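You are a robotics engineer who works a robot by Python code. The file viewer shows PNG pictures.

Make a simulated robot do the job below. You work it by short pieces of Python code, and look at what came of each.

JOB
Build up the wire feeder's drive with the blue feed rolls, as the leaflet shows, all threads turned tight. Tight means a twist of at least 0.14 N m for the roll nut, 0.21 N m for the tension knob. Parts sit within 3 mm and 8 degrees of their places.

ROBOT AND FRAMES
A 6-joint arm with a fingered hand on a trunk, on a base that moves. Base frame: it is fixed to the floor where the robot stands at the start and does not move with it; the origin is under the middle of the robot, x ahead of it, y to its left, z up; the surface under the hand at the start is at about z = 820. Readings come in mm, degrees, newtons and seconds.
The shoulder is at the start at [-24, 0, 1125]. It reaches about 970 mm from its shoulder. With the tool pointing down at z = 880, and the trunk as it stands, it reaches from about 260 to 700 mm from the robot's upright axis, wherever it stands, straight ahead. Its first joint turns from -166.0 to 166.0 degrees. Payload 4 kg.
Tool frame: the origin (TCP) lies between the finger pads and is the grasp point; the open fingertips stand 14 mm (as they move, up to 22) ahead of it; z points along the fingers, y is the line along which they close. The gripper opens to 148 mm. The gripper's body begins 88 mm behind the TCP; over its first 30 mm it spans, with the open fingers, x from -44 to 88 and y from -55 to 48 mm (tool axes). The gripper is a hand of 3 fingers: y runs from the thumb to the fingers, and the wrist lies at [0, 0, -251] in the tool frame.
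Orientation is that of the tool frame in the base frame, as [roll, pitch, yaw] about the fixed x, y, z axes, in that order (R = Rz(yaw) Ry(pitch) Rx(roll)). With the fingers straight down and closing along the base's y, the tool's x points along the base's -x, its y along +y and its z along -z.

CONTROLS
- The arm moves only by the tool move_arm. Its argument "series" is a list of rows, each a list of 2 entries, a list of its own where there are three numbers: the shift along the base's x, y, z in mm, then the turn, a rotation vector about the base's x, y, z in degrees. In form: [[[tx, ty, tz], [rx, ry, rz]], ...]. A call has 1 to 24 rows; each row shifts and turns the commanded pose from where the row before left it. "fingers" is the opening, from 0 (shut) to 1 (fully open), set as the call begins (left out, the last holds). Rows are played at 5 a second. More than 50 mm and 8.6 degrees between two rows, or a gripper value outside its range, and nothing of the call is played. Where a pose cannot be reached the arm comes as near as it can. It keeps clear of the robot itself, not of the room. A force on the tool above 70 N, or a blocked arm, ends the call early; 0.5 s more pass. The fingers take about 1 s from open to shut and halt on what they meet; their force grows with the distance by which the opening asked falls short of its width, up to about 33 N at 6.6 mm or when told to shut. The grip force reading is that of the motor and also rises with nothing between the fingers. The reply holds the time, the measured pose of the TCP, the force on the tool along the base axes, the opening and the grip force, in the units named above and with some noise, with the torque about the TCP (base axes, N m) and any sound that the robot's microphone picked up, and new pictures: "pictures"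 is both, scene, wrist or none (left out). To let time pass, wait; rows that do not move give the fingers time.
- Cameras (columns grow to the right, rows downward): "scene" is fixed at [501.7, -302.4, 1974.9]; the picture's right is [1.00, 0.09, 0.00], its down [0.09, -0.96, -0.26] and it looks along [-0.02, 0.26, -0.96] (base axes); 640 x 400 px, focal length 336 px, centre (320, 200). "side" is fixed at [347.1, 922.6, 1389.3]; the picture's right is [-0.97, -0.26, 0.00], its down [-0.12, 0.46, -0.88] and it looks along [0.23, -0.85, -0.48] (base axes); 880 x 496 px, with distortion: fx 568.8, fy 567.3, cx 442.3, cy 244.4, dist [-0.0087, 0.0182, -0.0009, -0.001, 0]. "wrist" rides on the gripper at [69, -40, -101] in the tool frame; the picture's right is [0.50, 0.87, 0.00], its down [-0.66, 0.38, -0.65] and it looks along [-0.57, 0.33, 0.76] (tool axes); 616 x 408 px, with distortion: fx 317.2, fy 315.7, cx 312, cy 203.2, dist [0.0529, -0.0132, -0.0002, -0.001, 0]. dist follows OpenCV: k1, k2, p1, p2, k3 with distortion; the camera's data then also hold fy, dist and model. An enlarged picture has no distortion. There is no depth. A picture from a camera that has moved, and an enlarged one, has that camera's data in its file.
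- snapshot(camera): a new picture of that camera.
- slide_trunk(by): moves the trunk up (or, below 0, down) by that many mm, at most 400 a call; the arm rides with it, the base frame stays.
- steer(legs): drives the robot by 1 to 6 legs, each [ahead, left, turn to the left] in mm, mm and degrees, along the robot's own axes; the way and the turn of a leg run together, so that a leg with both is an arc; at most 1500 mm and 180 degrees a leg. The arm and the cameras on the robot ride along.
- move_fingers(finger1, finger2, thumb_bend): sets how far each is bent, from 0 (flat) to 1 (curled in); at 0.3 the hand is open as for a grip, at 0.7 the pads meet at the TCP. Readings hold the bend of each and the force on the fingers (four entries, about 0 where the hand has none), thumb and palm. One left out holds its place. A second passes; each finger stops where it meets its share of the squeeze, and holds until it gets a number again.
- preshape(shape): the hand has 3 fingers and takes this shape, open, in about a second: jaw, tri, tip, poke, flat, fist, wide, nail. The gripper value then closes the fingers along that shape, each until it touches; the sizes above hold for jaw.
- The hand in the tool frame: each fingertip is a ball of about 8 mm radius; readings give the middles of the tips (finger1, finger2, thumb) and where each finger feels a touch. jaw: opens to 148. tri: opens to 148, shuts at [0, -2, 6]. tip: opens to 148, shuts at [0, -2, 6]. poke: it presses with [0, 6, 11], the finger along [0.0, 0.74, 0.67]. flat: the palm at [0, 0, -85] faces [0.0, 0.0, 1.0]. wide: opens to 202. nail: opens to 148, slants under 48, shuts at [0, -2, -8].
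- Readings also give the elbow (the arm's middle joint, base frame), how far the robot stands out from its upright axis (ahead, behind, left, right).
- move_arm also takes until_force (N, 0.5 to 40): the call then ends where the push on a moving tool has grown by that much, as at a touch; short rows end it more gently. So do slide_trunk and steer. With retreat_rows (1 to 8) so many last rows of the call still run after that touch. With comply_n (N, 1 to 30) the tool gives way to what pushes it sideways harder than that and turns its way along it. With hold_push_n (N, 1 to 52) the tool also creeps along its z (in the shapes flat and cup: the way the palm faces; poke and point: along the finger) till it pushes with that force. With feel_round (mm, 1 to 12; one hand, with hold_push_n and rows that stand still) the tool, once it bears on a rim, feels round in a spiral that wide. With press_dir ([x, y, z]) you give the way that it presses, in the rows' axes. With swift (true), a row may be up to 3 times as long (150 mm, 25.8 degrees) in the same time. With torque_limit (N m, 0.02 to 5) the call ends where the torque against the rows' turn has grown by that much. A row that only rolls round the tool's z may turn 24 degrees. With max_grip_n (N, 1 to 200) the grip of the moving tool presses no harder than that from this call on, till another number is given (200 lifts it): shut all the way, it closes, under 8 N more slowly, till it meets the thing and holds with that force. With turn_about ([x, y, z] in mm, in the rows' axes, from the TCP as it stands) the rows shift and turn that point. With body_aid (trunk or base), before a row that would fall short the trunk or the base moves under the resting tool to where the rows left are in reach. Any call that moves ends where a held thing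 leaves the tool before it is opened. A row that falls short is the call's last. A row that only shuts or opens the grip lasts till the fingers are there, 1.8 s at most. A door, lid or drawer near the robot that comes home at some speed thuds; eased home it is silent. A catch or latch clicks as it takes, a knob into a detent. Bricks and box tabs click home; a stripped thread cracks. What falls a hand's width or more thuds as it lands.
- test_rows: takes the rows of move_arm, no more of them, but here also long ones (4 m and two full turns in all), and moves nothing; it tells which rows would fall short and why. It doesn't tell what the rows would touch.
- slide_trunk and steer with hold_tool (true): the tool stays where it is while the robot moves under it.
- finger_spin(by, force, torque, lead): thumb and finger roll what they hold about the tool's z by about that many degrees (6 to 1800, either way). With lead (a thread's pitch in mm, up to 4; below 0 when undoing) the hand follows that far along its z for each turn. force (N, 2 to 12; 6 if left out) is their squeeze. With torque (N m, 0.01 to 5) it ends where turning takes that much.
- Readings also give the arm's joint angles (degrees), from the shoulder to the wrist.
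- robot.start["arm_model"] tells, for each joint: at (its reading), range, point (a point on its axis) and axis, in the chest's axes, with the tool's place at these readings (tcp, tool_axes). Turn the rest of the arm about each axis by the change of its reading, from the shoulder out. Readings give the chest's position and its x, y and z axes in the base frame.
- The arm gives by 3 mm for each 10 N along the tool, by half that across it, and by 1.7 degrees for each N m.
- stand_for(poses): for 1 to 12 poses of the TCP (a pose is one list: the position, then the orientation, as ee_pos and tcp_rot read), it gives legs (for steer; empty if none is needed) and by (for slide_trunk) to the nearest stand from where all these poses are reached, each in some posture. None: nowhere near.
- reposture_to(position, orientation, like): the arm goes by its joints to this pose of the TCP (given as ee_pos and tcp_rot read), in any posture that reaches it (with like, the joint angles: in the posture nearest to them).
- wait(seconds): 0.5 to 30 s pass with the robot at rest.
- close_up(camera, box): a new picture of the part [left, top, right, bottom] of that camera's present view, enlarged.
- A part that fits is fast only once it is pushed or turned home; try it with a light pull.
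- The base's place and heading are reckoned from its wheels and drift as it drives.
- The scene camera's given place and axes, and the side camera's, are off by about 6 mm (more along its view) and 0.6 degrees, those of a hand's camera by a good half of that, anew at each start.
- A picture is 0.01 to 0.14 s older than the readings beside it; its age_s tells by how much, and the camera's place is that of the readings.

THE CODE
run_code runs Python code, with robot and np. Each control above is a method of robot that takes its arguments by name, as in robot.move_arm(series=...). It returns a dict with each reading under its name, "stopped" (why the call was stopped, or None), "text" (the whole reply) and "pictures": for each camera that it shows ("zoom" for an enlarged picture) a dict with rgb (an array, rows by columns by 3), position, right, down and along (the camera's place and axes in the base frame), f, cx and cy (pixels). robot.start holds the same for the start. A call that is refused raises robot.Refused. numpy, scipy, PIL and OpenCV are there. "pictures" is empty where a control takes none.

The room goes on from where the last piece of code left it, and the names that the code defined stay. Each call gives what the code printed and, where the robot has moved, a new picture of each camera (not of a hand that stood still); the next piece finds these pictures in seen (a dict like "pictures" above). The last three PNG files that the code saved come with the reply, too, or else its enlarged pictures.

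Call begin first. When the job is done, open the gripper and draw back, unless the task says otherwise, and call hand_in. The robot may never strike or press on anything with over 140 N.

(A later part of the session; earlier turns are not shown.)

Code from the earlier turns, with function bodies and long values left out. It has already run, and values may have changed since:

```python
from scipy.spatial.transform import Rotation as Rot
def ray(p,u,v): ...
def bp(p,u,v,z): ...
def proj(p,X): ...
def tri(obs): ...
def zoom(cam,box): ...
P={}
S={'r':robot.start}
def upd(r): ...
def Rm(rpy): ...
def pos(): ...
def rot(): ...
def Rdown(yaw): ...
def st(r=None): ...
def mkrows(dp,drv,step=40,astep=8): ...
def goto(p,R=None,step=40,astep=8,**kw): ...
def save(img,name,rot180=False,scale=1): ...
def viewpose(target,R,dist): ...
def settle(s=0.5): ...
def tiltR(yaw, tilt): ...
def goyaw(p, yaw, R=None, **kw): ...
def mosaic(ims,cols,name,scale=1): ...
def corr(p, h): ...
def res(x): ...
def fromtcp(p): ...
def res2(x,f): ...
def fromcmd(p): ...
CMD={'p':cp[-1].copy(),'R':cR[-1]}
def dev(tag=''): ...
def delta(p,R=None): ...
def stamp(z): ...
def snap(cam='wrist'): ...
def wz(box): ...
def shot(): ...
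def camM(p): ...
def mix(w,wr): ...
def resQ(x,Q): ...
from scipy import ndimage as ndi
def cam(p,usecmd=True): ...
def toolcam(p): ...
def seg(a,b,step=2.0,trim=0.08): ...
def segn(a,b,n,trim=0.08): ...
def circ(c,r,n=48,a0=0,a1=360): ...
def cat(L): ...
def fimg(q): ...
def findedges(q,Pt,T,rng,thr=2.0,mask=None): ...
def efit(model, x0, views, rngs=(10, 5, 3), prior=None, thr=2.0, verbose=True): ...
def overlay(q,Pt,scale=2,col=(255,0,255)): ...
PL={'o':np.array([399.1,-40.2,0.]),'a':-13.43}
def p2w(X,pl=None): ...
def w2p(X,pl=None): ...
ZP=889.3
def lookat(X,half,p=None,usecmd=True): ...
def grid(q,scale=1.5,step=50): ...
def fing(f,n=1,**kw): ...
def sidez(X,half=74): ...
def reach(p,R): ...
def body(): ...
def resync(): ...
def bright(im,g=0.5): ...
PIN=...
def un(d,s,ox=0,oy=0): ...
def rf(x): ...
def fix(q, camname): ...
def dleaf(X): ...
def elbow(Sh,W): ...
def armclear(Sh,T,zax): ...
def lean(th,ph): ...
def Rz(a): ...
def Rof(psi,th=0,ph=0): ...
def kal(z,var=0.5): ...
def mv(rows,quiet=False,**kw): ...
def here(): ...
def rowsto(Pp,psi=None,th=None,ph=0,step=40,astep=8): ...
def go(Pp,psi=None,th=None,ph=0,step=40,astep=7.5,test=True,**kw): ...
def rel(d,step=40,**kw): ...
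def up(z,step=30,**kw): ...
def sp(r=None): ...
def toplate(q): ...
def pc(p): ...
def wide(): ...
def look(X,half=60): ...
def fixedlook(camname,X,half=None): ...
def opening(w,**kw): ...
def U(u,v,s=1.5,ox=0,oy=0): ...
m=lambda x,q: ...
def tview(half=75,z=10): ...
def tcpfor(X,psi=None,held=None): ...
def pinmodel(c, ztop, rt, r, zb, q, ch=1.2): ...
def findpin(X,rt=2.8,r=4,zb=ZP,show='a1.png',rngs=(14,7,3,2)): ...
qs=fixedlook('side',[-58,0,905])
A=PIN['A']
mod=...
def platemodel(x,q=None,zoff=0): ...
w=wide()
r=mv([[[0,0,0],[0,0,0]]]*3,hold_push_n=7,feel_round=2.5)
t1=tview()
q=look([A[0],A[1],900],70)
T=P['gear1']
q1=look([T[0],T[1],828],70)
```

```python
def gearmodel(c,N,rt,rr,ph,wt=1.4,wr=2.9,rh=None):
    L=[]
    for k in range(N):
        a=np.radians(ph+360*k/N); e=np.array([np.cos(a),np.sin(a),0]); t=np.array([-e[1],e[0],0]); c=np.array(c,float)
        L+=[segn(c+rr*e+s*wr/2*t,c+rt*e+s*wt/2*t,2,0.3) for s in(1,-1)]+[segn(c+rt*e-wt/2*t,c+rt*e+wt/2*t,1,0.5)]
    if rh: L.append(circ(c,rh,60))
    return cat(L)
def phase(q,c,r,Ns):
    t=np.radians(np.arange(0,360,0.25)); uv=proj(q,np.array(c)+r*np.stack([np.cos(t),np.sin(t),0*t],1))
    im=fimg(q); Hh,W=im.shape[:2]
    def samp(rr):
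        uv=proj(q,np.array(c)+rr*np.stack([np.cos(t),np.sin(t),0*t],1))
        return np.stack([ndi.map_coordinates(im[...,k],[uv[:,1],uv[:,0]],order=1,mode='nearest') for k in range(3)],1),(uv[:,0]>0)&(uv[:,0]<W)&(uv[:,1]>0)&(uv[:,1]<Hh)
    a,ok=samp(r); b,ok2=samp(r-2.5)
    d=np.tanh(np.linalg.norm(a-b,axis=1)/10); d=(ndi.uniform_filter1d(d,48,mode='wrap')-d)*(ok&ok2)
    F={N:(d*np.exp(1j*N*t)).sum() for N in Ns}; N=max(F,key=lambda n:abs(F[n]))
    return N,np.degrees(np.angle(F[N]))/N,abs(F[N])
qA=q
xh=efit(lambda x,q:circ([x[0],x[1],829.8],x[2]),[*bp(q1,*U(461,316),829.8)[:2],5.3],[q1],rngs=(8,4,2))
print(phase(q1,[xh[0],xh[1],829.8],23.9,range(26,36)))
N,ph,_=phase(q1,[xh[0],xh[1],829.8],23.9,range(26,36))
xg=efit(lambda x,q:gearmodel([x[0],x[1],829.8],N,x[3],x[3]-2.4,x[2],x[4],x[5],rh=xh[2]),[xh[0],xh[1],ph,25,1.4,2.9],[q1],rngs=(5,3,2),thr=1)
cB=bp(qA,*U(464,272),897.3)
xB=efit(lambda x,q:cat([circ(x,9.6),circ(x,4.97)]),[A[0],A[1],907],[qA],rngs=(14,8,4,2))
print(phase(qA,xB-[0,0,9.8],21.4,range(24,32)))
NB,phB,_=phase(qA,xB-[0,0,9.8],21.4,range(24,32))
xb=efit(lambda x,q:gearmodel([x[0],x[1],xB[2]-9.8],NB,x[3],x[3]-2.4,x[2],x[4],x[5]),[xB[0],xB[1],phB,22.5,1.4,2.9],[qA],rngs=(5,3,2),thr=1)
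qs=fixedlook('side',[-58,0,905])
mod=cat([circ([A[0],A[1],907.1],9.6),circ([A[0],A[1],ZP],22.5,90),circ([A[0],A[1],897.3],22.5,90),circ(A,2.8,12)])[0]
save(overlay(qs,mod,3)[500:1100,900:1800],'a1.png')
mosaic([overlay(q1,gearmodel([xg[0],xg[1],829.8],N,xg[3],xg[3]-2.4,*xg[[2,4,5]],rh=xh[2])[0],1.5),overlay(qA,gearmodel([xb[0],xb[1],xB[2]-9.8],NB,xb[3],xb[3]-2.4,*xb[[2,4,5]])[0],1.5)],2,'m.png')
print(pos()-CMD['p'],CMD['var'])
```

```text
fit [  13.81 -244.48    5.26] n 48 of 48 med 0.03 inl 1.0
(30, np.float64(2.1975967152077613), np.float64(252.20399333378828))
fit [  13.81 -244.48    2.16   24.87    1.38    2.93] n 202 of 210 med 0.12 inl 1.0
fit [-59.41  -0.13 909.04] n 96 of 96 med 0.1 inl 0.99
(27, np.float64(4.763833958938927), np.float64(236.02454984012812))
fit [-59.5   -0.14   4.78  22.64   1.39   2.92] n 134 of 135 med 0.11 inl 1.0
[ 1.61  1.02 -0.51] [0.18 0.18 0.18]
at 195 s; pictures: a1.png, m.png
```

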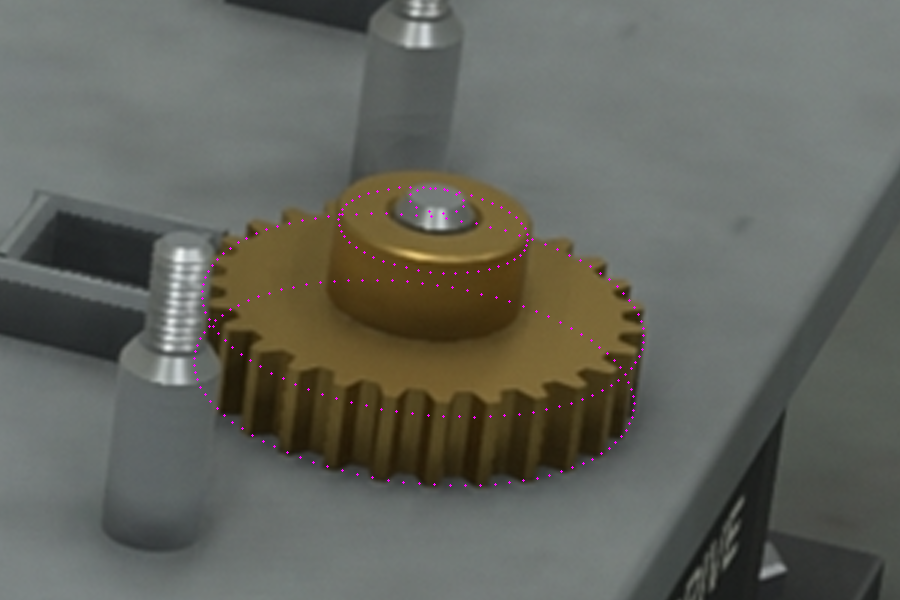

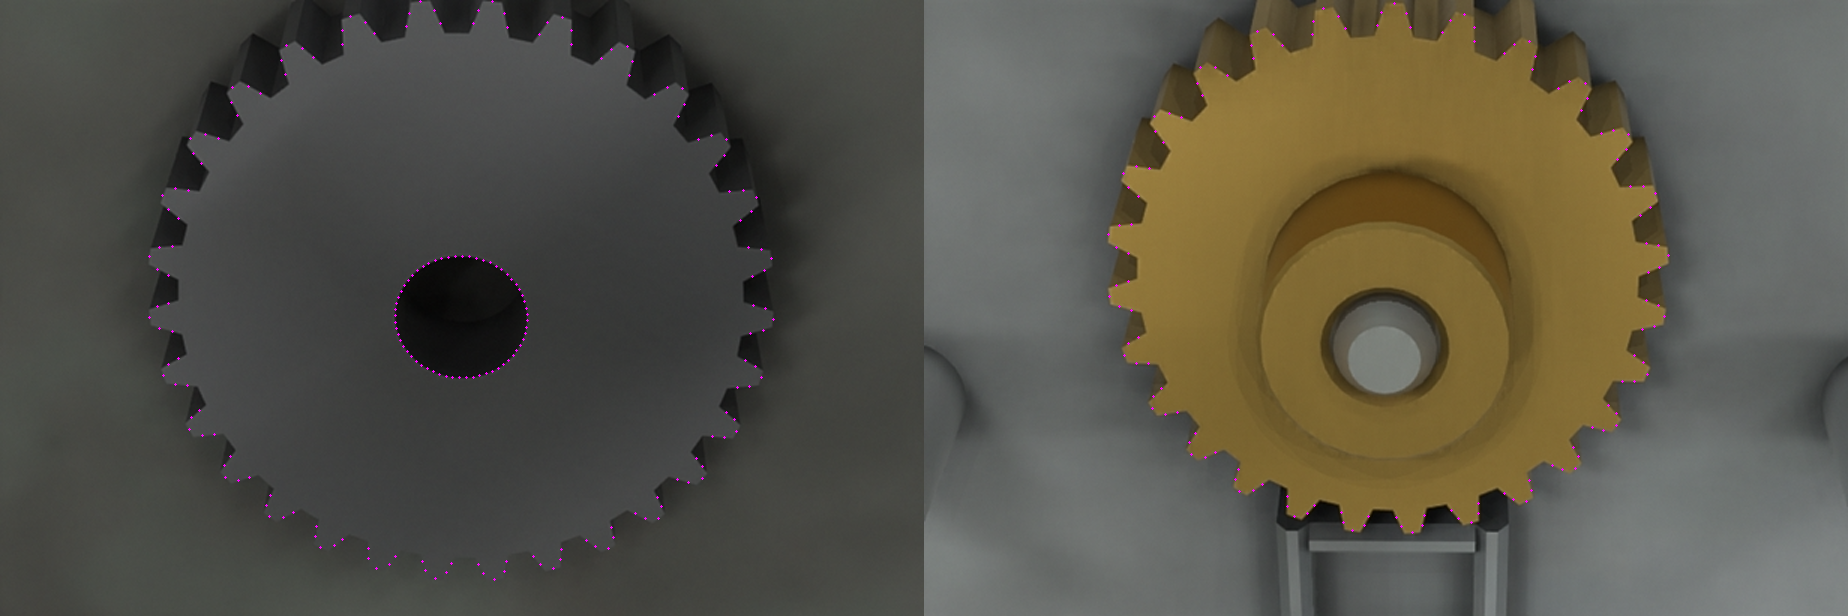

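```python
ZT=820.6; ZTOUCH=835.8
def pick(c,z,wopen,grip=14,touch=False,lift=900,psi=None):
    opening(wopen)
    go([c[0],c[1],z+14],psi=psi,step=20); settle()
    if touch:
        r=rel([0,0,-19],step=1.2,until_force=2.5,quiet=True); settle(); print('touch',r['stopped'] is not None,end=' '); sp()
    else:
        r=rel([0,0,z-CMD['p'][2]],step=2,until_force=3,quiet=True); sp()
        if r['stopped']: raise RuntimeError('touched early')
    r=fing(0,n=2,max_grip_n=grip); sp(); print(r['finger forces'],r['fingertips'],r.get('touch'))
    if lift: rel([0,0,8],step=3); up(lift); settle(); sp()
pick(xg[:2],ZTOUCH,66,touch=True)
t1=tview(85,z=8)
xh=efit(lambda x,q:circ(x,5.26),[0.5,-0.5,6],[t1],rngs=(20,8,4,2))
N,ph,_=phase(t1,xh,23.9,[30])
xi=efit(lambda x,q:gearmodel(x[:3],30,24.87,22.47,x[3],rh=5.26),[*xh,ph],[t1],rngs=(6,3,2),thr=1)
save(overlay(t1,gearmodel(xi[:3],30,24.87,22.47,xi[3],rh=5.26)[0],1.5),'a1.png')
```

```text
touch True t 200.5 P [  14.7 -244.   835.4] cmd [  14.1 -244.2  835.4] F [ 0.1 -0.5  0.6] T [0.01 0.02 0.01] w 66.1 gf 0.1 stop None []
t 202.1 P [  14.7 -244.   835.4] cmd [  14.1 -244.2  835.4] F [-0.1 -0.8  0.1] T [-0.04  0.   -0.02] w 41.8 gf 13.7 stop None []
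[11.5, 11.3, 0.1, 0.0, 11.2, 0.0] [[23.8, 13.5, 6.5], [-25.5, 13.6, 5.4], [0.2, -27.6, 4.8]] [[18.7, 12.0, 5.8], [-19.6, 11.4, 6.0], [0.6, -22.3, 6.0]]
t 204.6 P [  13.5 -244.6  900.6] cmd [  13.7 -244.4  900.3] F [-0.1 -0.5 -0.9] T [-0.    0.02  0.02] w 40.1 gf 14.4 stop None []
fit [-3.55 -0.2  12.73] n 28 of 48 med 0.44 inl 0.96
fit [-3.11 -0.42 12.16  3.41] n 66 of 210 med 0.49 inl 0.85
at 205 s; pictures: scene, wrist, side, a1.png
```

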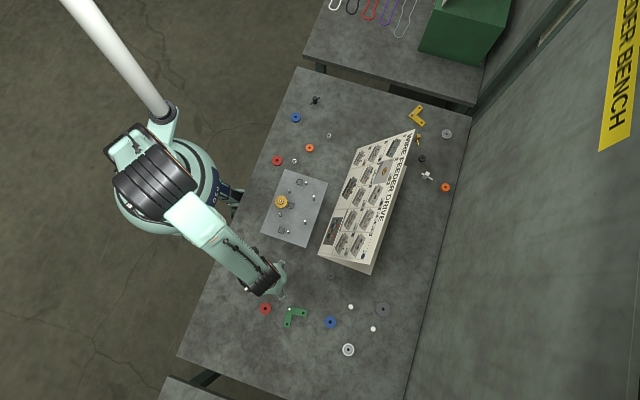

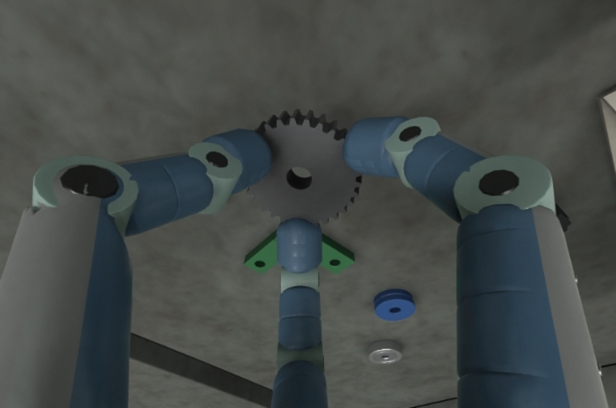

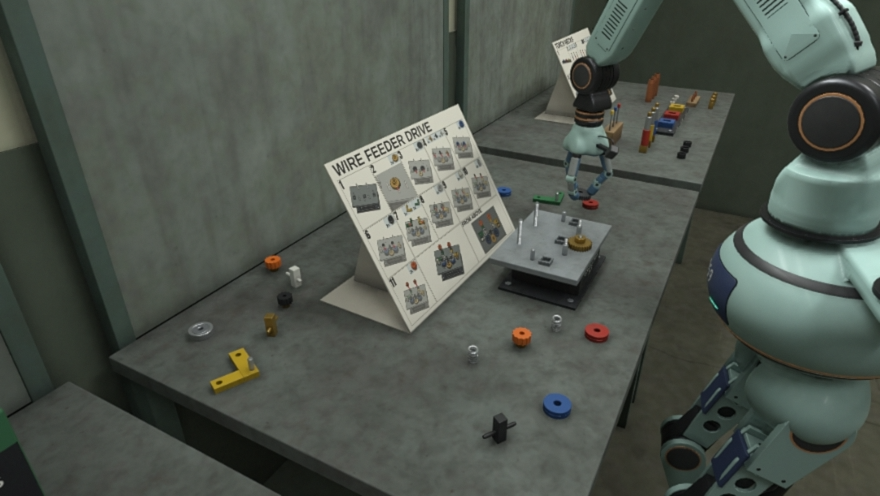

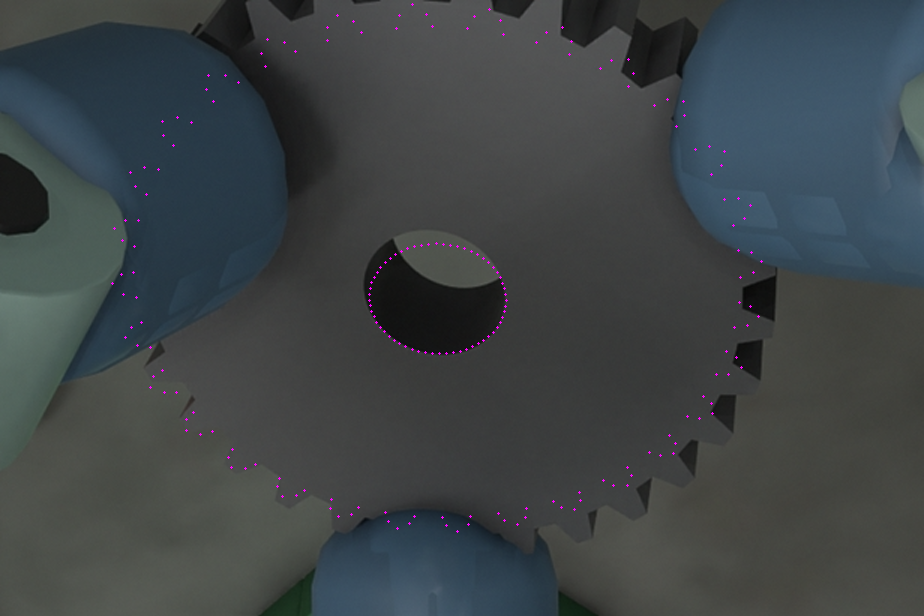

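```python
def tilted(PT,c,rx,ry):
    R=Rot.from_rotvec([rx,ry,0],degrees=True); return R.apply(PT[0])+np.array(c),R.apply(PT[1])
xh=efit(lambda x,q:tilted(circ([0,0,0],5.26,60),x[:3],x[3],x[4]),[0.5,-1,6,0,0],[t1],rngs=(20,12,8,4,2),prior=[20,20,20,30,30])
qs=fixedlook('side',here()); save(qs['rgb'],'a1.png',scale=1.5)
print(S['r']['fingertips'],S['r'].get('touch'),S['r']['finger forces'])
```

```text
fit [  0.49  -2.52   7.35 -10.29  -0.85] n 65 of 60 med 0.04 inl 1.0
[[23.1, 11.6, 5.7], [-25.2, 11.5, 5.1], [0.0, -22.6, 4.1]] [[19.4, 8.9, 6.1], [-19.7, 9.0, 5.0], [0.6, -23.6, 12.1]] [11.4, 11.1, 0.0, 0.1, 10.0, 0.0]
at 205 s; pictures: a1.png
```

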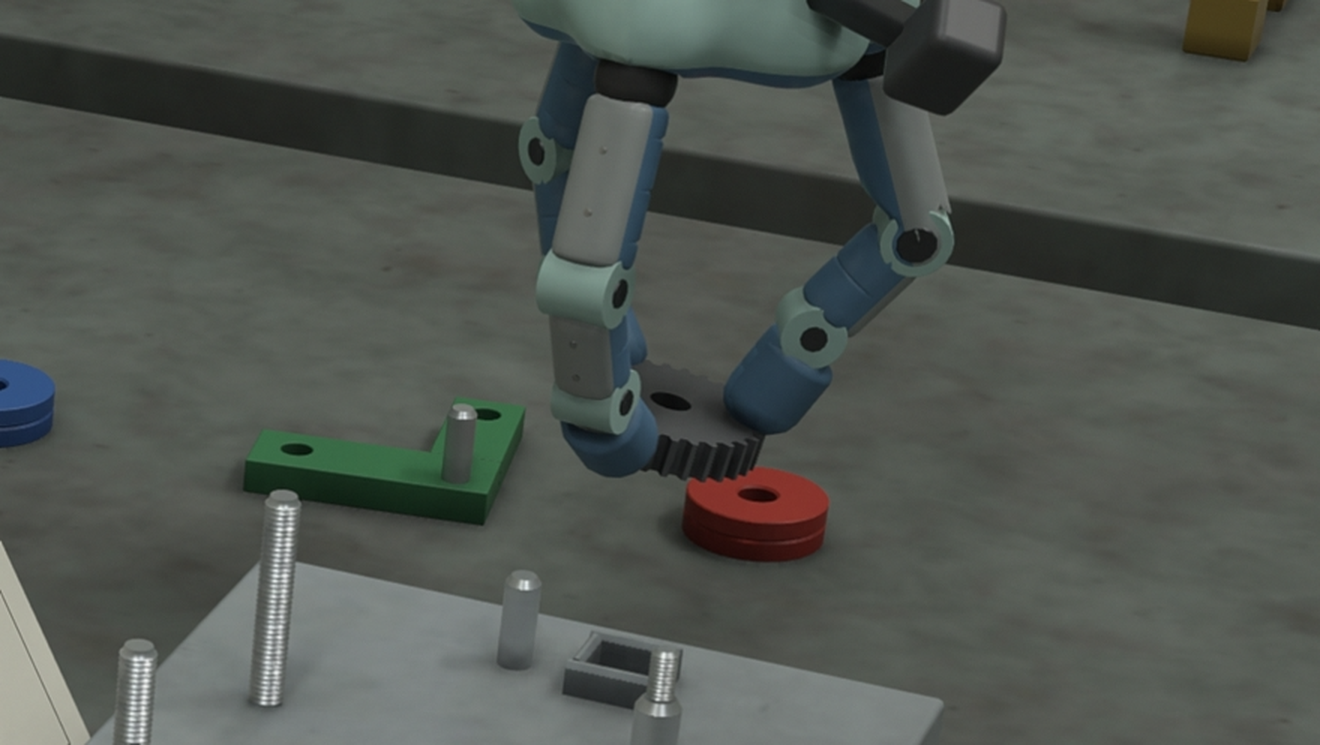

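```python
up(850,step=12); r=rel([0,0,-15],step=1,until_force=2.5); sp()
opening(52); opening(64); sp(); up(880); settle()
def findgear(c0,show='a1.png'):
    q=look([c0[0],c0[1],828],72)
    im=fimg(q).mean(2); cc=proj(q,[c0[0],c0[1],829.7])[0]
    xh=efit(lambda x,q:circ([x[0],x[1],829.7],5.26),c0[:2],[q],rngs=(30,20,8,4,2))
    N,ph,_=phase(q,[xh[0],xh[1],829.7],23.9,[30])
    x=efit(lambda x,q:gearmodel([x[0],x[1],829.7],30,24.87,22.47,x[2],rh=5.26),[xh[0],xh[1],ph],[q],rngs=(5,3,2),thr=1)
    if show: save(overlay(q,gearmodel([x[0],x[1],829.7],30,24.87,22.47,x[2],rh=5.26)[0],1),show)
    return x
xg=findgear(tcpfor(here(),held=-np.array([0.5,-2.5])))
```

```text
STOPPED stopped in row 12: the force on the tool changed by as much as was asked; the commanded pose now lies on the row's line, as far along as the tool got []
t 208.9 P [  14.1 -244.8  841.9] cmd [  13.7 -244.4  841.9] F [-0.1 -0.2 -2.3] T [ 0.02 -0.03  0.02] w 39.4 gf 14.2 stop stopped in row 12: the force on the tool changed by as much as was asked; the commanded pose now lies on the row's line, as far along as the tool got []
t 210.8 P [  14.1 -244.8  842.4] cmd [  13.7 -244.4  841.9] F [-0.2  0.7  0.1] T [ 0.   -0.02  0.  ] w 64.0 gf 0.1 stop None []
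fit [  13.26 -245.35] n 48 of 48 med 0.1 inl 1.0
fit [  13.26 -245.35    0.59] n 204 of 210 med 0.14 inl 1.0
at 212 s; pictures: scene, wrist, side, a1.png
```

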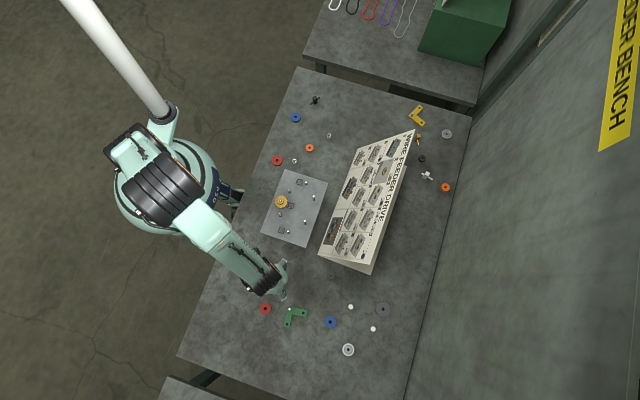

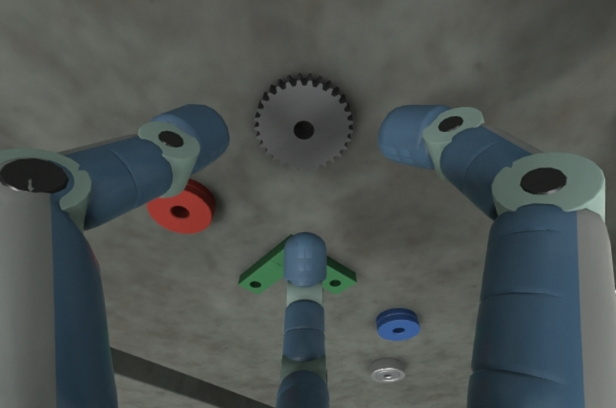

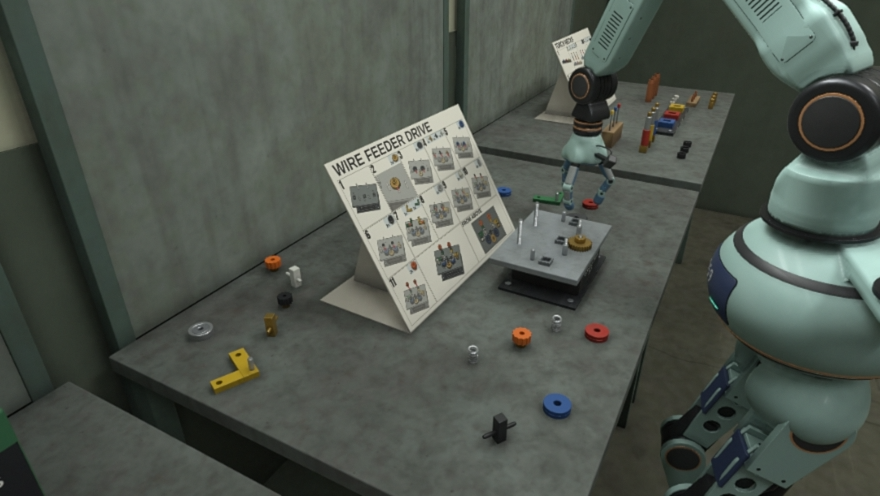

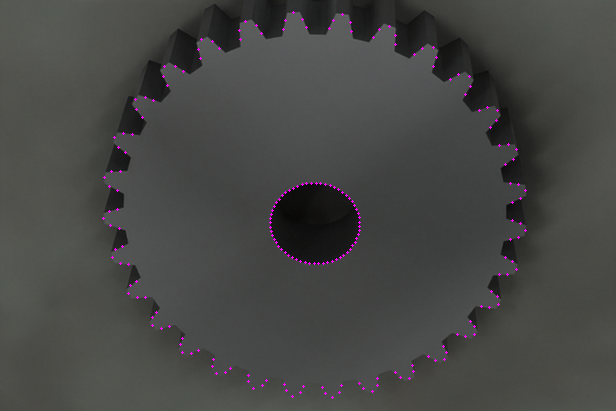

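```python
def hand():
    r=S['r']; ft=np.array(r['fingertips']); print('w',r['gripper_width'],'gf',r['grip_force'],'ff',r['finger forces'],'r',np.linalg.norm(ft[:,:2],axis=1).round(1),'z',ft[:,2],'touch',r.get('touch'),'F',r['wrist_force'])
opening(58); go([xg[0],xg[1],848],step=20); settle()
r=rel([0,0,-19],step=1.2,until_force=2.5,quiet=True); settle(); sp()
rel([0,0,-0.8]); settle(); sp(); hand()
ims=[]
for g in (2,4,7):
    fing(0,n=3,max_grip_n=g); settle(); hand(); ims.append(tview(85,z=8)['rgb'])
ims.append(fixedlook('side',here())['rgb'][40:451,130:746])
mosaic(ims,2,'m.png')
```

```text
t 217.7 P [  12.4 -246.2  835.9] cmd [  13.3 -245.2  835.9] F [0.4 0.1 0.1] T [ 0.02 -0.03  0.03] w 57.6 gf 0.1 stop None []
t 218.4 P [  12.3 -245.8  835.3] cmd [  13.  -245.6  835.6] F [0.4 0.7 0.8] T [-0.01 -0.   -0.03] w 57.6 gf 0.0 stop None []
w 57.6 gf 0.0 ff [0.3, 0.0, 0.0, 0.0, 0.1, 0.1] r [36.8 37.3 37. ] z [5.8 6.2 6.1] touch None F [0.6, 0.6, 0.8]
w 41.4 gf 2.0 ff [1.5, 2.1, 0.0, 0.0, 2.0, 0.2] r [30.3 29.8 27.9] z [6.3 6.7 6.1] touch [[20.3, 12.1, 6.4], [-17.8, 12.4, 5.9], [0.1, -22.4, 6.1]] F [-0.4, -0.9, 0.4]
w 41.4 gf 3.7 ff [3.0, 3.5, 0.0, 0.0, 3.1, 0.1] r [29.2 28.9 27.9] z [5.7 6.9 6.1] touch [[19.9, 12.4, 6.1], [-18.8, 11.7, 5.8], [0.3, -23.3, 6.3]] F [0.2, -0.3, -0.1]
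w 42.8 gf 6.9 ff [6.0, 6.3, 0.0, 0.0, 5.9, 0.0] r [28.2 28.9 28.2] z [4.3 6.9 5.5] touch [[19.8, 11.9, 4.7], [-19.4, 11.2, 6.0], [0.3, -22.4, 4.9]] F [-0.6, 0.1, -0.6]
at 223 s; pictures: scene, wrist, side, m.png
```

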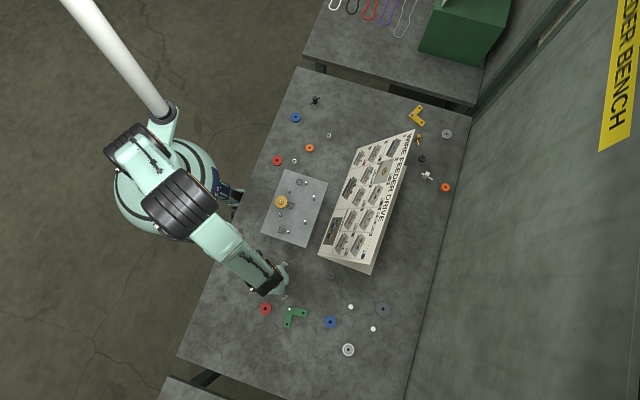

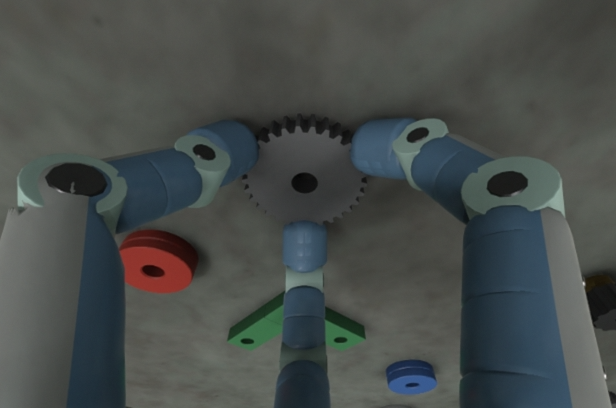

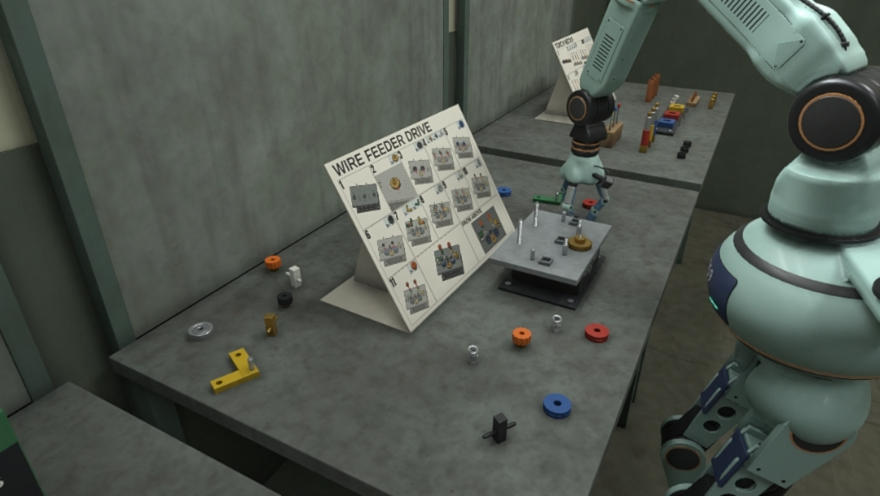

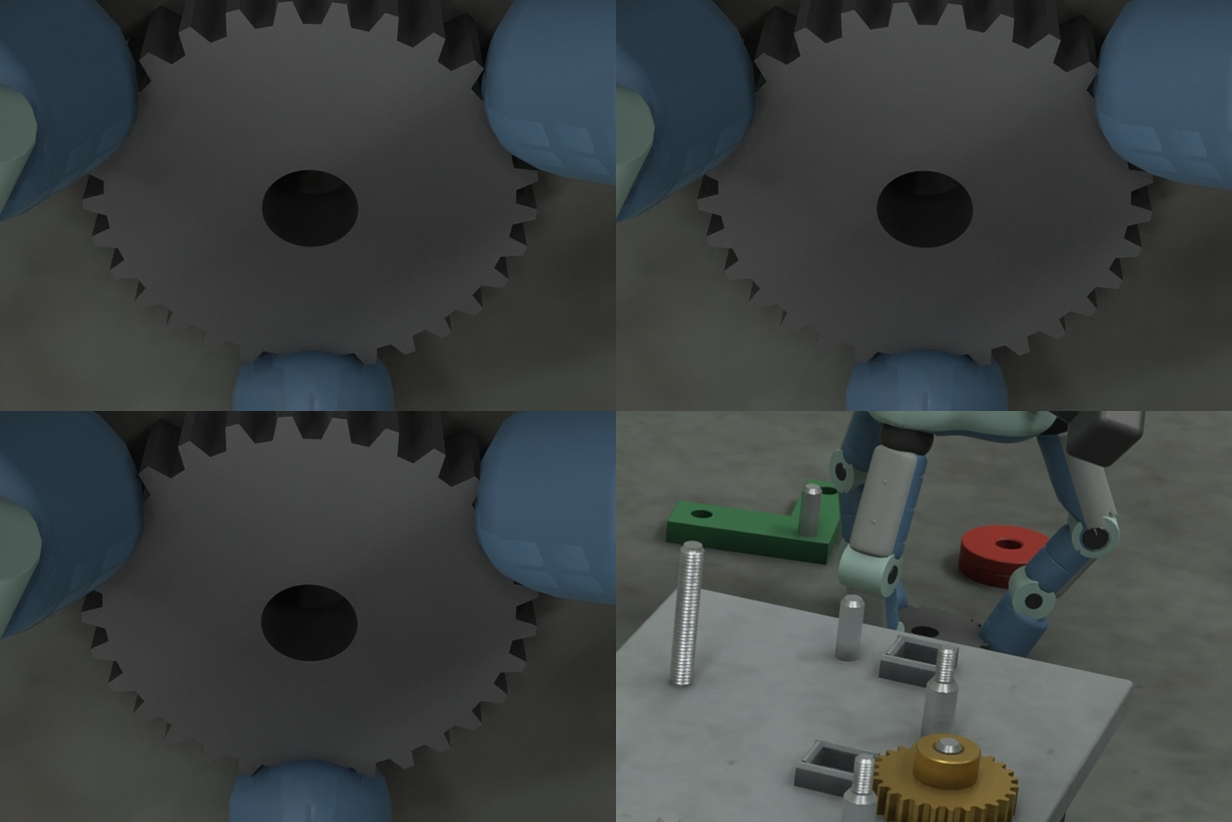

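```python
opening(58); up(875); upd(robot.preshape(shape='nail')); opening(50); settle(); hand()
xg=findgear(xg,None)
go([xg[0],xg[1],840],step=15); settle()
r=rel([0,0,-22],step=1.2,until_force=3,quiet=True); settle(); sp(); hand()
r=fing(0,n=4,max_grip_n=5,hold_push_n=3); sp(); hand()
rel([0,0,6],step=2); settle(1.5); sp(); hand()
t1=tview(85,z=-6)
xh=efit(lambda x,q:tilted(circ([0,0,0],5.26,60),x[:3],x[3],x[4]),[0.5,-.5,-8,0,0],[t1],rngs=(30,20,12,8,4,2),prior=[20,20,20,30,30])
save(overlay(t1,tilted(circ([0,0,0],5.26,60),xh[:3],xh[3],xh[4])[0],1.5),'a1.png')
```

```text
w 49.7 gf 0.1 ff [0.1, 0.0, 0.0, 0.0, 0.0, 0.0] r [32.3 33.2 33.2] z [-7.2 -6.4 -7.3] touch None F [-0.4, -0.1, 0.3]
fit [  12.39 -244.96] n 48 of 48 med 0.04 inl 1.0
fit [  12.39 -244.96    0.88] n 193 of 210 med 0.11 inl 1.0
t 234.8 P [  13.  -246.2  821.9] cmd [  12.2 -245.   821.9] F [-0.2  0.4  0.1] T [ 0.02 -0.01 -0.01] w 49.7 gf 0.1 stop None []
w 49.7 gf 0.1 ff [0.3, 0.1, 0.1, 0.0, 0.1, 0.1] r [33.7 33.2 33.2] z [-6.7 -6.4 -7.3] touch None F [-0.1, 0.4, 0.1]
t 237.1 P [  13.3 -245.5  819.5] cmd [  12.2 -245.   819.5] F [0.1 0.1 3.2] T [-0.03  0.01 -0.04] w 42.1 gf 5.0 stop None []
w 42.1 gf 5.0 ff [4.2, 4.9, 0.1, 0.1, 2.8, 0.0] r [27.8 29.  30. ] z [-9.  -8.1 -8.5] touch [[18.4, 11.8, -9.7], [-20.1, 11.9, -9.5], [-0.1, -24.2, -8.1]] F [0.1, 0.1, 3.2]
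t 239.7 P [  12.  -243.9  824.8] cmd [  12.1 -244.6  825.1] F [-0.3  0.2 -0.7] T [-0.03  0.01 -0.01] w 41.5 gf 4.5 stop None []
w 41.5 gf 4.5 ff [3.5, 4.2, 0.1, 0.0, 2.2, 0.0] r [28.6 29.  30. ] z [-7.9 -8.1 -8.5] touch [[19.8, 11.3, -8.0], [-19.1, 12.5, -7.9], [-0.1, -23.7, -7.8]] F [-0.2, 0.3, -0.7]
fit [ 0.84 -1.56 -8.46 -0.03 -0.53] n 65 of 60 med 0.03 inl 1.0
at 240 s; pictures: scene, wrist, side, a1.png
```

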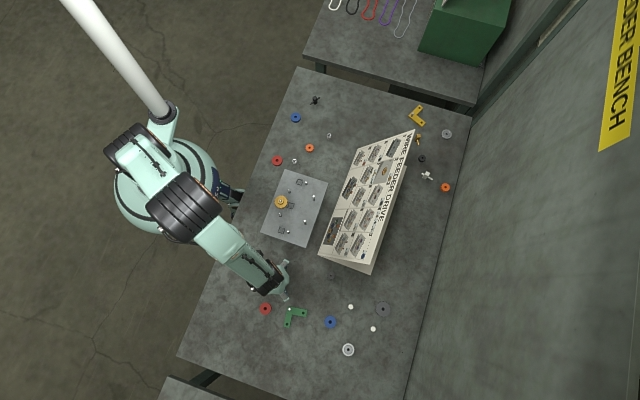

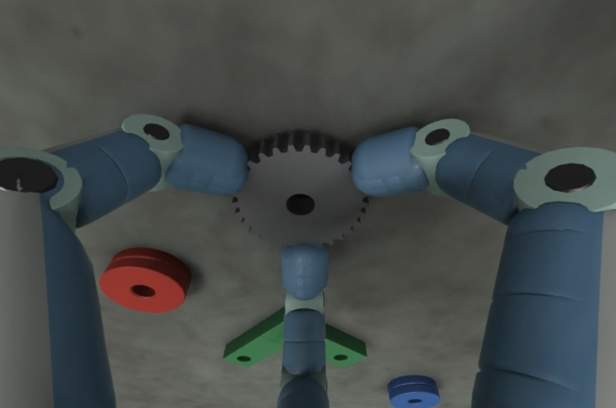

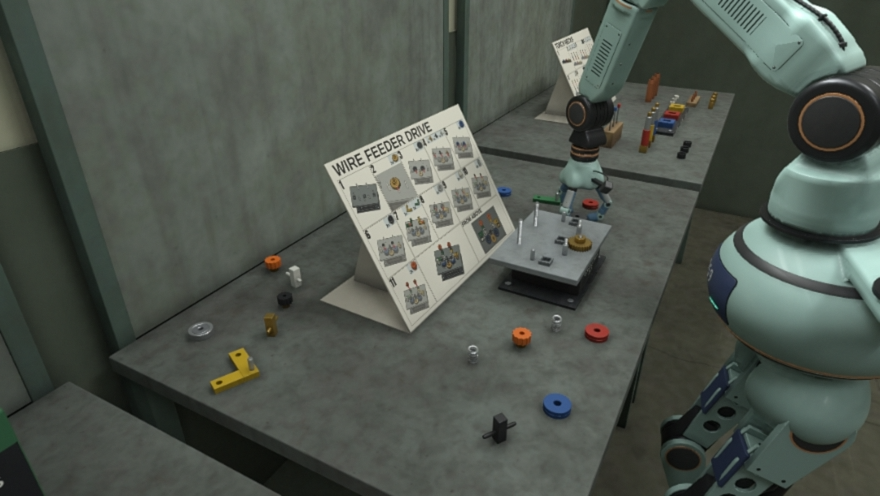

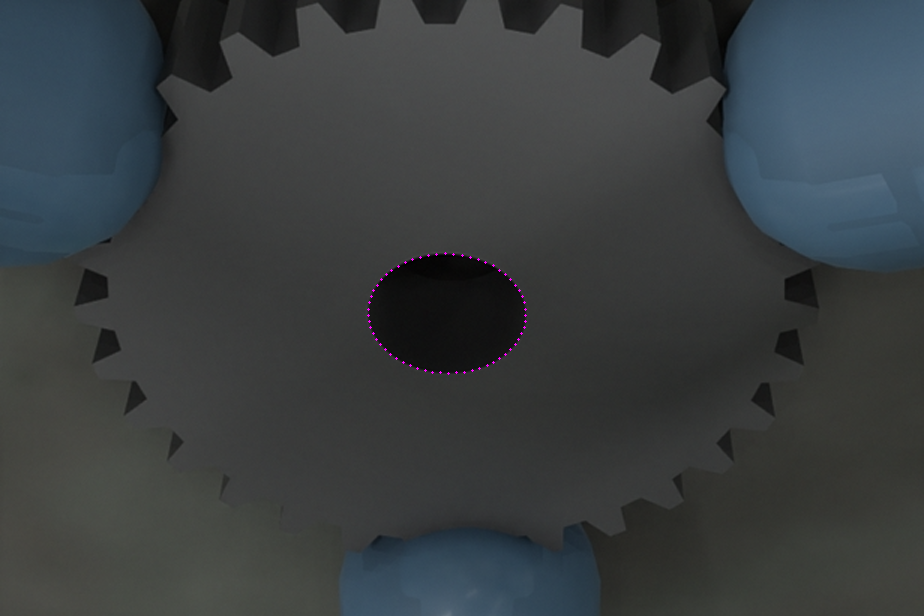

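```python
def heldgear(x0=[0.8,-1.5,-8.5],show='a2.png'):
    t1=tview(90,z=x0[2]+2)
    xh=efit(lambda x,q:tilted(circ([0,0,0],5.26,60),x[:3],x[3],x[4]),[*x0,0,0],[t1],rngs=(20,12,8,4,2),prior=[20,20,20,30,30])
    N,ph,_=phase(t1,xh[:3],23.9,[30])
    mm=lambda x,q:tilted(gearmodel([0,0,0],30,24.87,22.47,x[5],rh=5.26),x[:3],x[3],x[4])
    x=efit(mm,[*xh,ph],[t1],rngs=(6,3,2),thr=1)
    if show: save(overlay(t1,mm(x,0)[0],1),show)
    return x
def toolang(a,psi):
    v=(Rz(-PL['a'])*Rof(psi)).apply([np.cos(np.radians(a)),np.sin(np.radians(a)),0]); return np.degrees(np.arctan2(v[1],v[0]))
up(850,step=8); up(985,step=25); settle(); hand()
xi=heldgear(); HELD=xi[:3]
psi=-48.5; d=(5.55-toolang(xi[5],psi)+6)%12-6; psi+=d; print('psi',psi)
RL=PIN['RL']
go(tcpfor([RL[0],RL[1],985],psi),psi=psi,step=25); settle(); sp(); hand()
def shaftmodel(x,q):
    a=pinmodel(x,921.5,2.0,3,None,q); b=pinmodel(x,908,5,5,ZP,q,ch=1)
    d=q['position'][:2]-np.array(x[:2]); n=np.array([-d[1],d[0],0])/np.linalg.norm(d); C0=np.array([x[0],x[1],0.])
    return cat([a,(b[0][40:],b[1][40:])]+[segn(C0+s*3*n+[0,0,912],C0+s*3*n+[0,0,920],6) for s in(1,-1)])
def findshaft(X):
    q=look([X[0],X[1],908]); x=efit(shaftmodel,X[:2],[q],rngs=(14,7,3,2),thr=0.8); save(overlay(q,shaftmodel(x,q)[0],1.5),'a1.png'); print('off',x-np.array(X[:2])); return x
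ps=findshaft(RL); xi=heldgear(xi[:3])
```

```text
w 41.5 gf 4.9 ff [3.6, 4.3, 0.1, 0.1, 2.4, 0.0] r [28.6 29.  30. ] z [-7.9 -8.1 -8.5] touch [[18.6, 10.9, -7.6], [-18.7, 11.9, -8.1], [0.0, -23.8, -8.1]] F [-0.1, 0.1, -1.7]
fit [ 0.85 -1.56 -8.35 -0.26 -0.61] n 65 of 60 med 0.03 inl 1.0
fit [ 0.73 -1.5  -8.19 -0.18 -0.5   0.33] n 175 of 210 med 0.09 inl 0.98
psi -48.11599173542595
t 246.5 P [-42.5  42.9 985.8] cmd [-43.1  42.3 984.9] F [ 0.2 -0.1 -2. ] T [0.   0.   0.01] w 44.6 gf 4.9 stop None []
w 44.6 gf 4.9 ff [4.1, 4.6, 0.0, 0.1, 2.4, 0.0] r [28.6 29.  30. ] z [-7.9 -8.1 -8.5] touch [[18.7, 11.0, -8.1], [-18.4, 12.6, -8.6], [0.3, -24.8, -8.3]] F [0.2, -0.1, -2.0]
fit [-44.26  43.07] n 74 of 80 med 0.22 inl 0.86
off [ 0.04 -0.03]
fit [ 0.64 -1.59 -8.17 -0.24 -0.63] n 65 of 60 med 0.06 inl 1.0
fit [ 0.53 -1.54 -8.04 -0.06 -0.29  0.7 ] n 177 of 210 med 0.11 inl 0.97
at 246 s; pictures: scene, wrist, side, a1.png, a2.png
```

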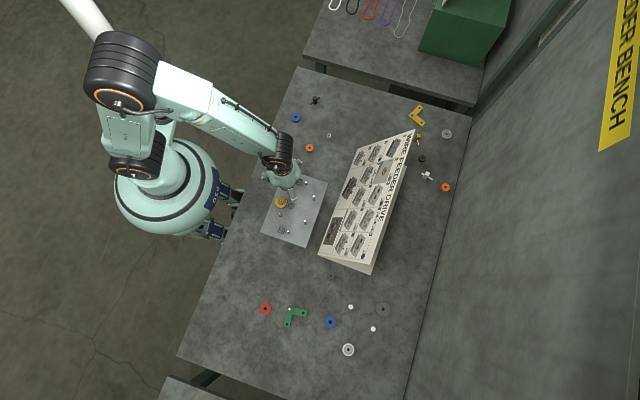

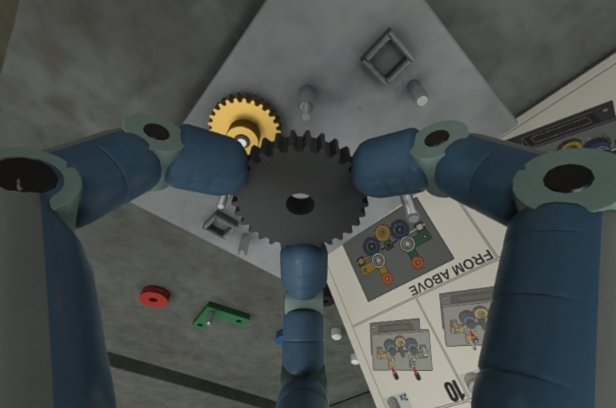

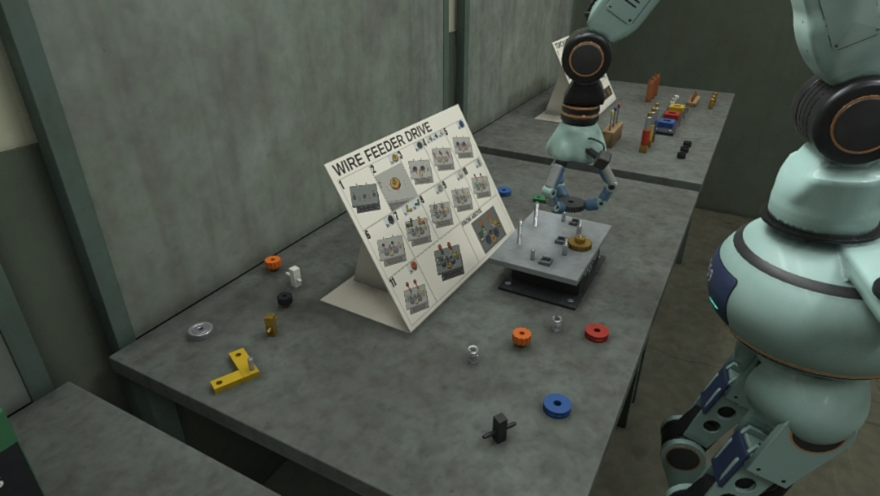

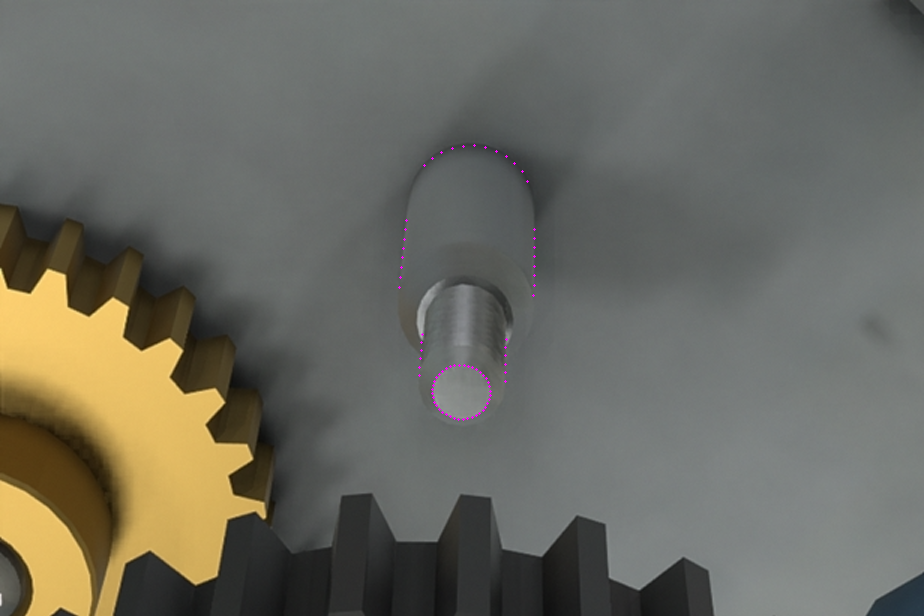

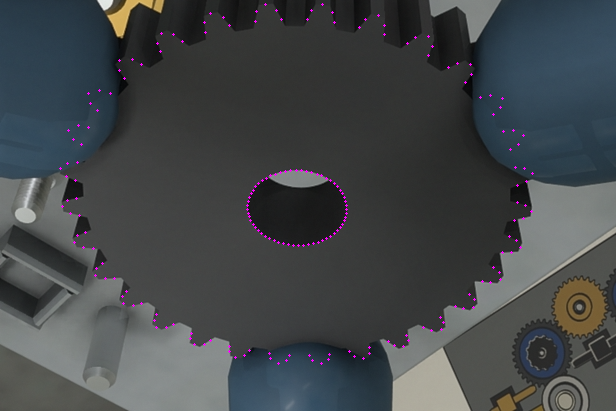

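```python
HELD=xi[:3]
go(tcpfor([ps[0],ps[1],928]),step=15); settle()
r=rel([0,0,-17],step=2,until_force=2.5); settle(); sp()
xi=heldgear(xi[:3],None)
q=look([RL[0],RL[1],921.5]); xs=efit(lambda x,q:circ(x,2.0),[ps[0],ps[1],921.5],[q],rngs=(14,7,3,2),thr=0.8,prior=[5,5,0.05])
hc=w2p(CMD['p']+CMD['R'].apply(xi[:3])); print('hole',hc,'shaft',xs)
save(overlay(q,circ(xs,2)[0],1),'a1.png')
```

```text
t 251.1 P [-42.4  43.6 910.9] cmd [-42.4  43.3 911.1] F [-0.1  0.7 -2. ] T [ 0.01  0.02 -0.02] w 45.0 gf 5.2 stop None []
fit [-2.75  0.4  -3.69 -1.71 -3.35] n 49 of 60 med 0.16 inl 0.94
fit [ 0.6  -1.55 -8.09 -0.4  -0.46 -0.03] n 172 of 210 med 0.13 inl 0.94
fit [-43.83  42.74 921.5 ] n 51 of 48 med 0.13 inl 0.98
hole [-44.02  43.6  919.19] shaft [-43.83  42.74 921.5 ]
at 251 s; pictures: scene, wrist, side, a1.png
```

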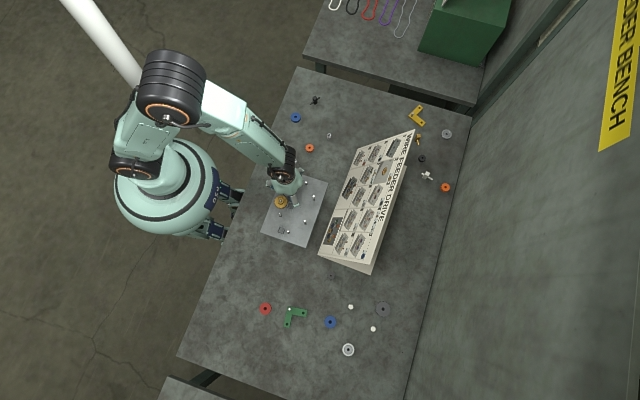

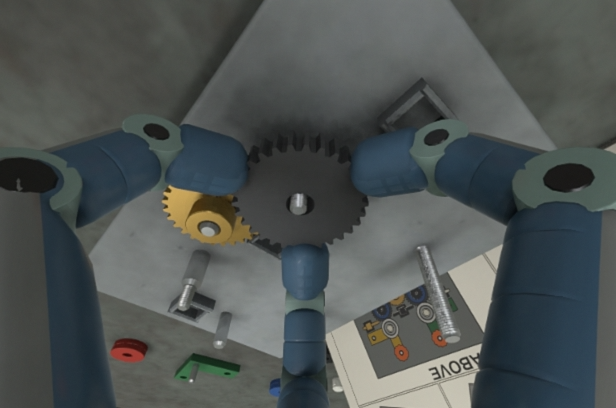

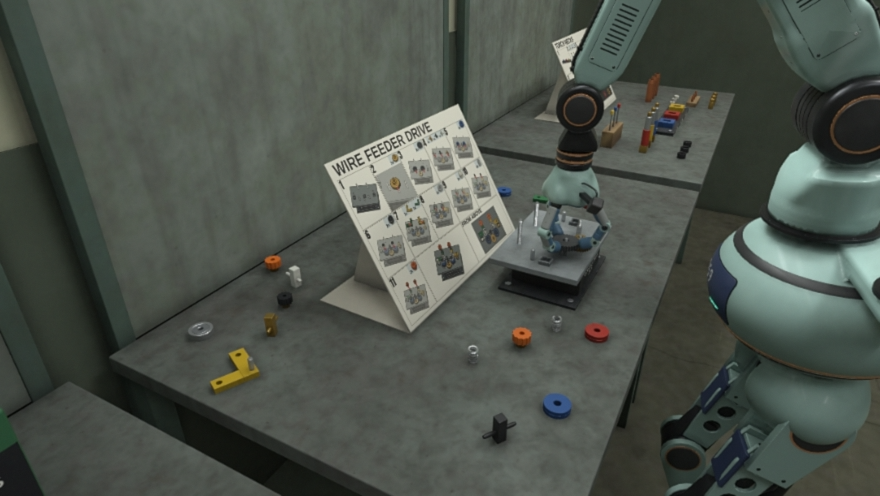

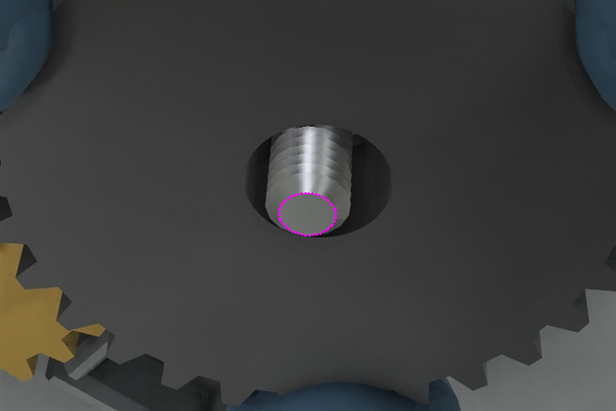

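```python
rel([-0.1,-0.8,0]); 
r=rel([0,0,-21],step=1.2,until_force=2.5); settle(); sp(); hand()
save(fixedlook('side',[-44,43,905])['rgb'],'a1.png')
```

```text
STOPPED stopped in row 14: the force on the tool changed by as much as was asked; the commanded pose now lies on the row's line, as far along as the tool got []
t 255.4 P [-42.7  42.4 897.2] cmd [-42.5  42.5 896.5] F [ 0.3  1.1 -1.3] T [0.02 0.01 0.05] w 45.4 gf 4.9 stop None []
w 45.4 gf 4.9 ff [4.4, 4.2, 0.1, 0.0, 2.9, 0.0] r [28.1 27.6 31.2] z [-9.3 -9.4 -7.6] touch [[20.2, 10.7, -8.6], [-19.2, 12.1, -9.4], [0.4, -24.5, -8.3]] F [0.5, 1.0, -1.3]
at 255 s; pictures: scene, wrist, side, a1.png
```

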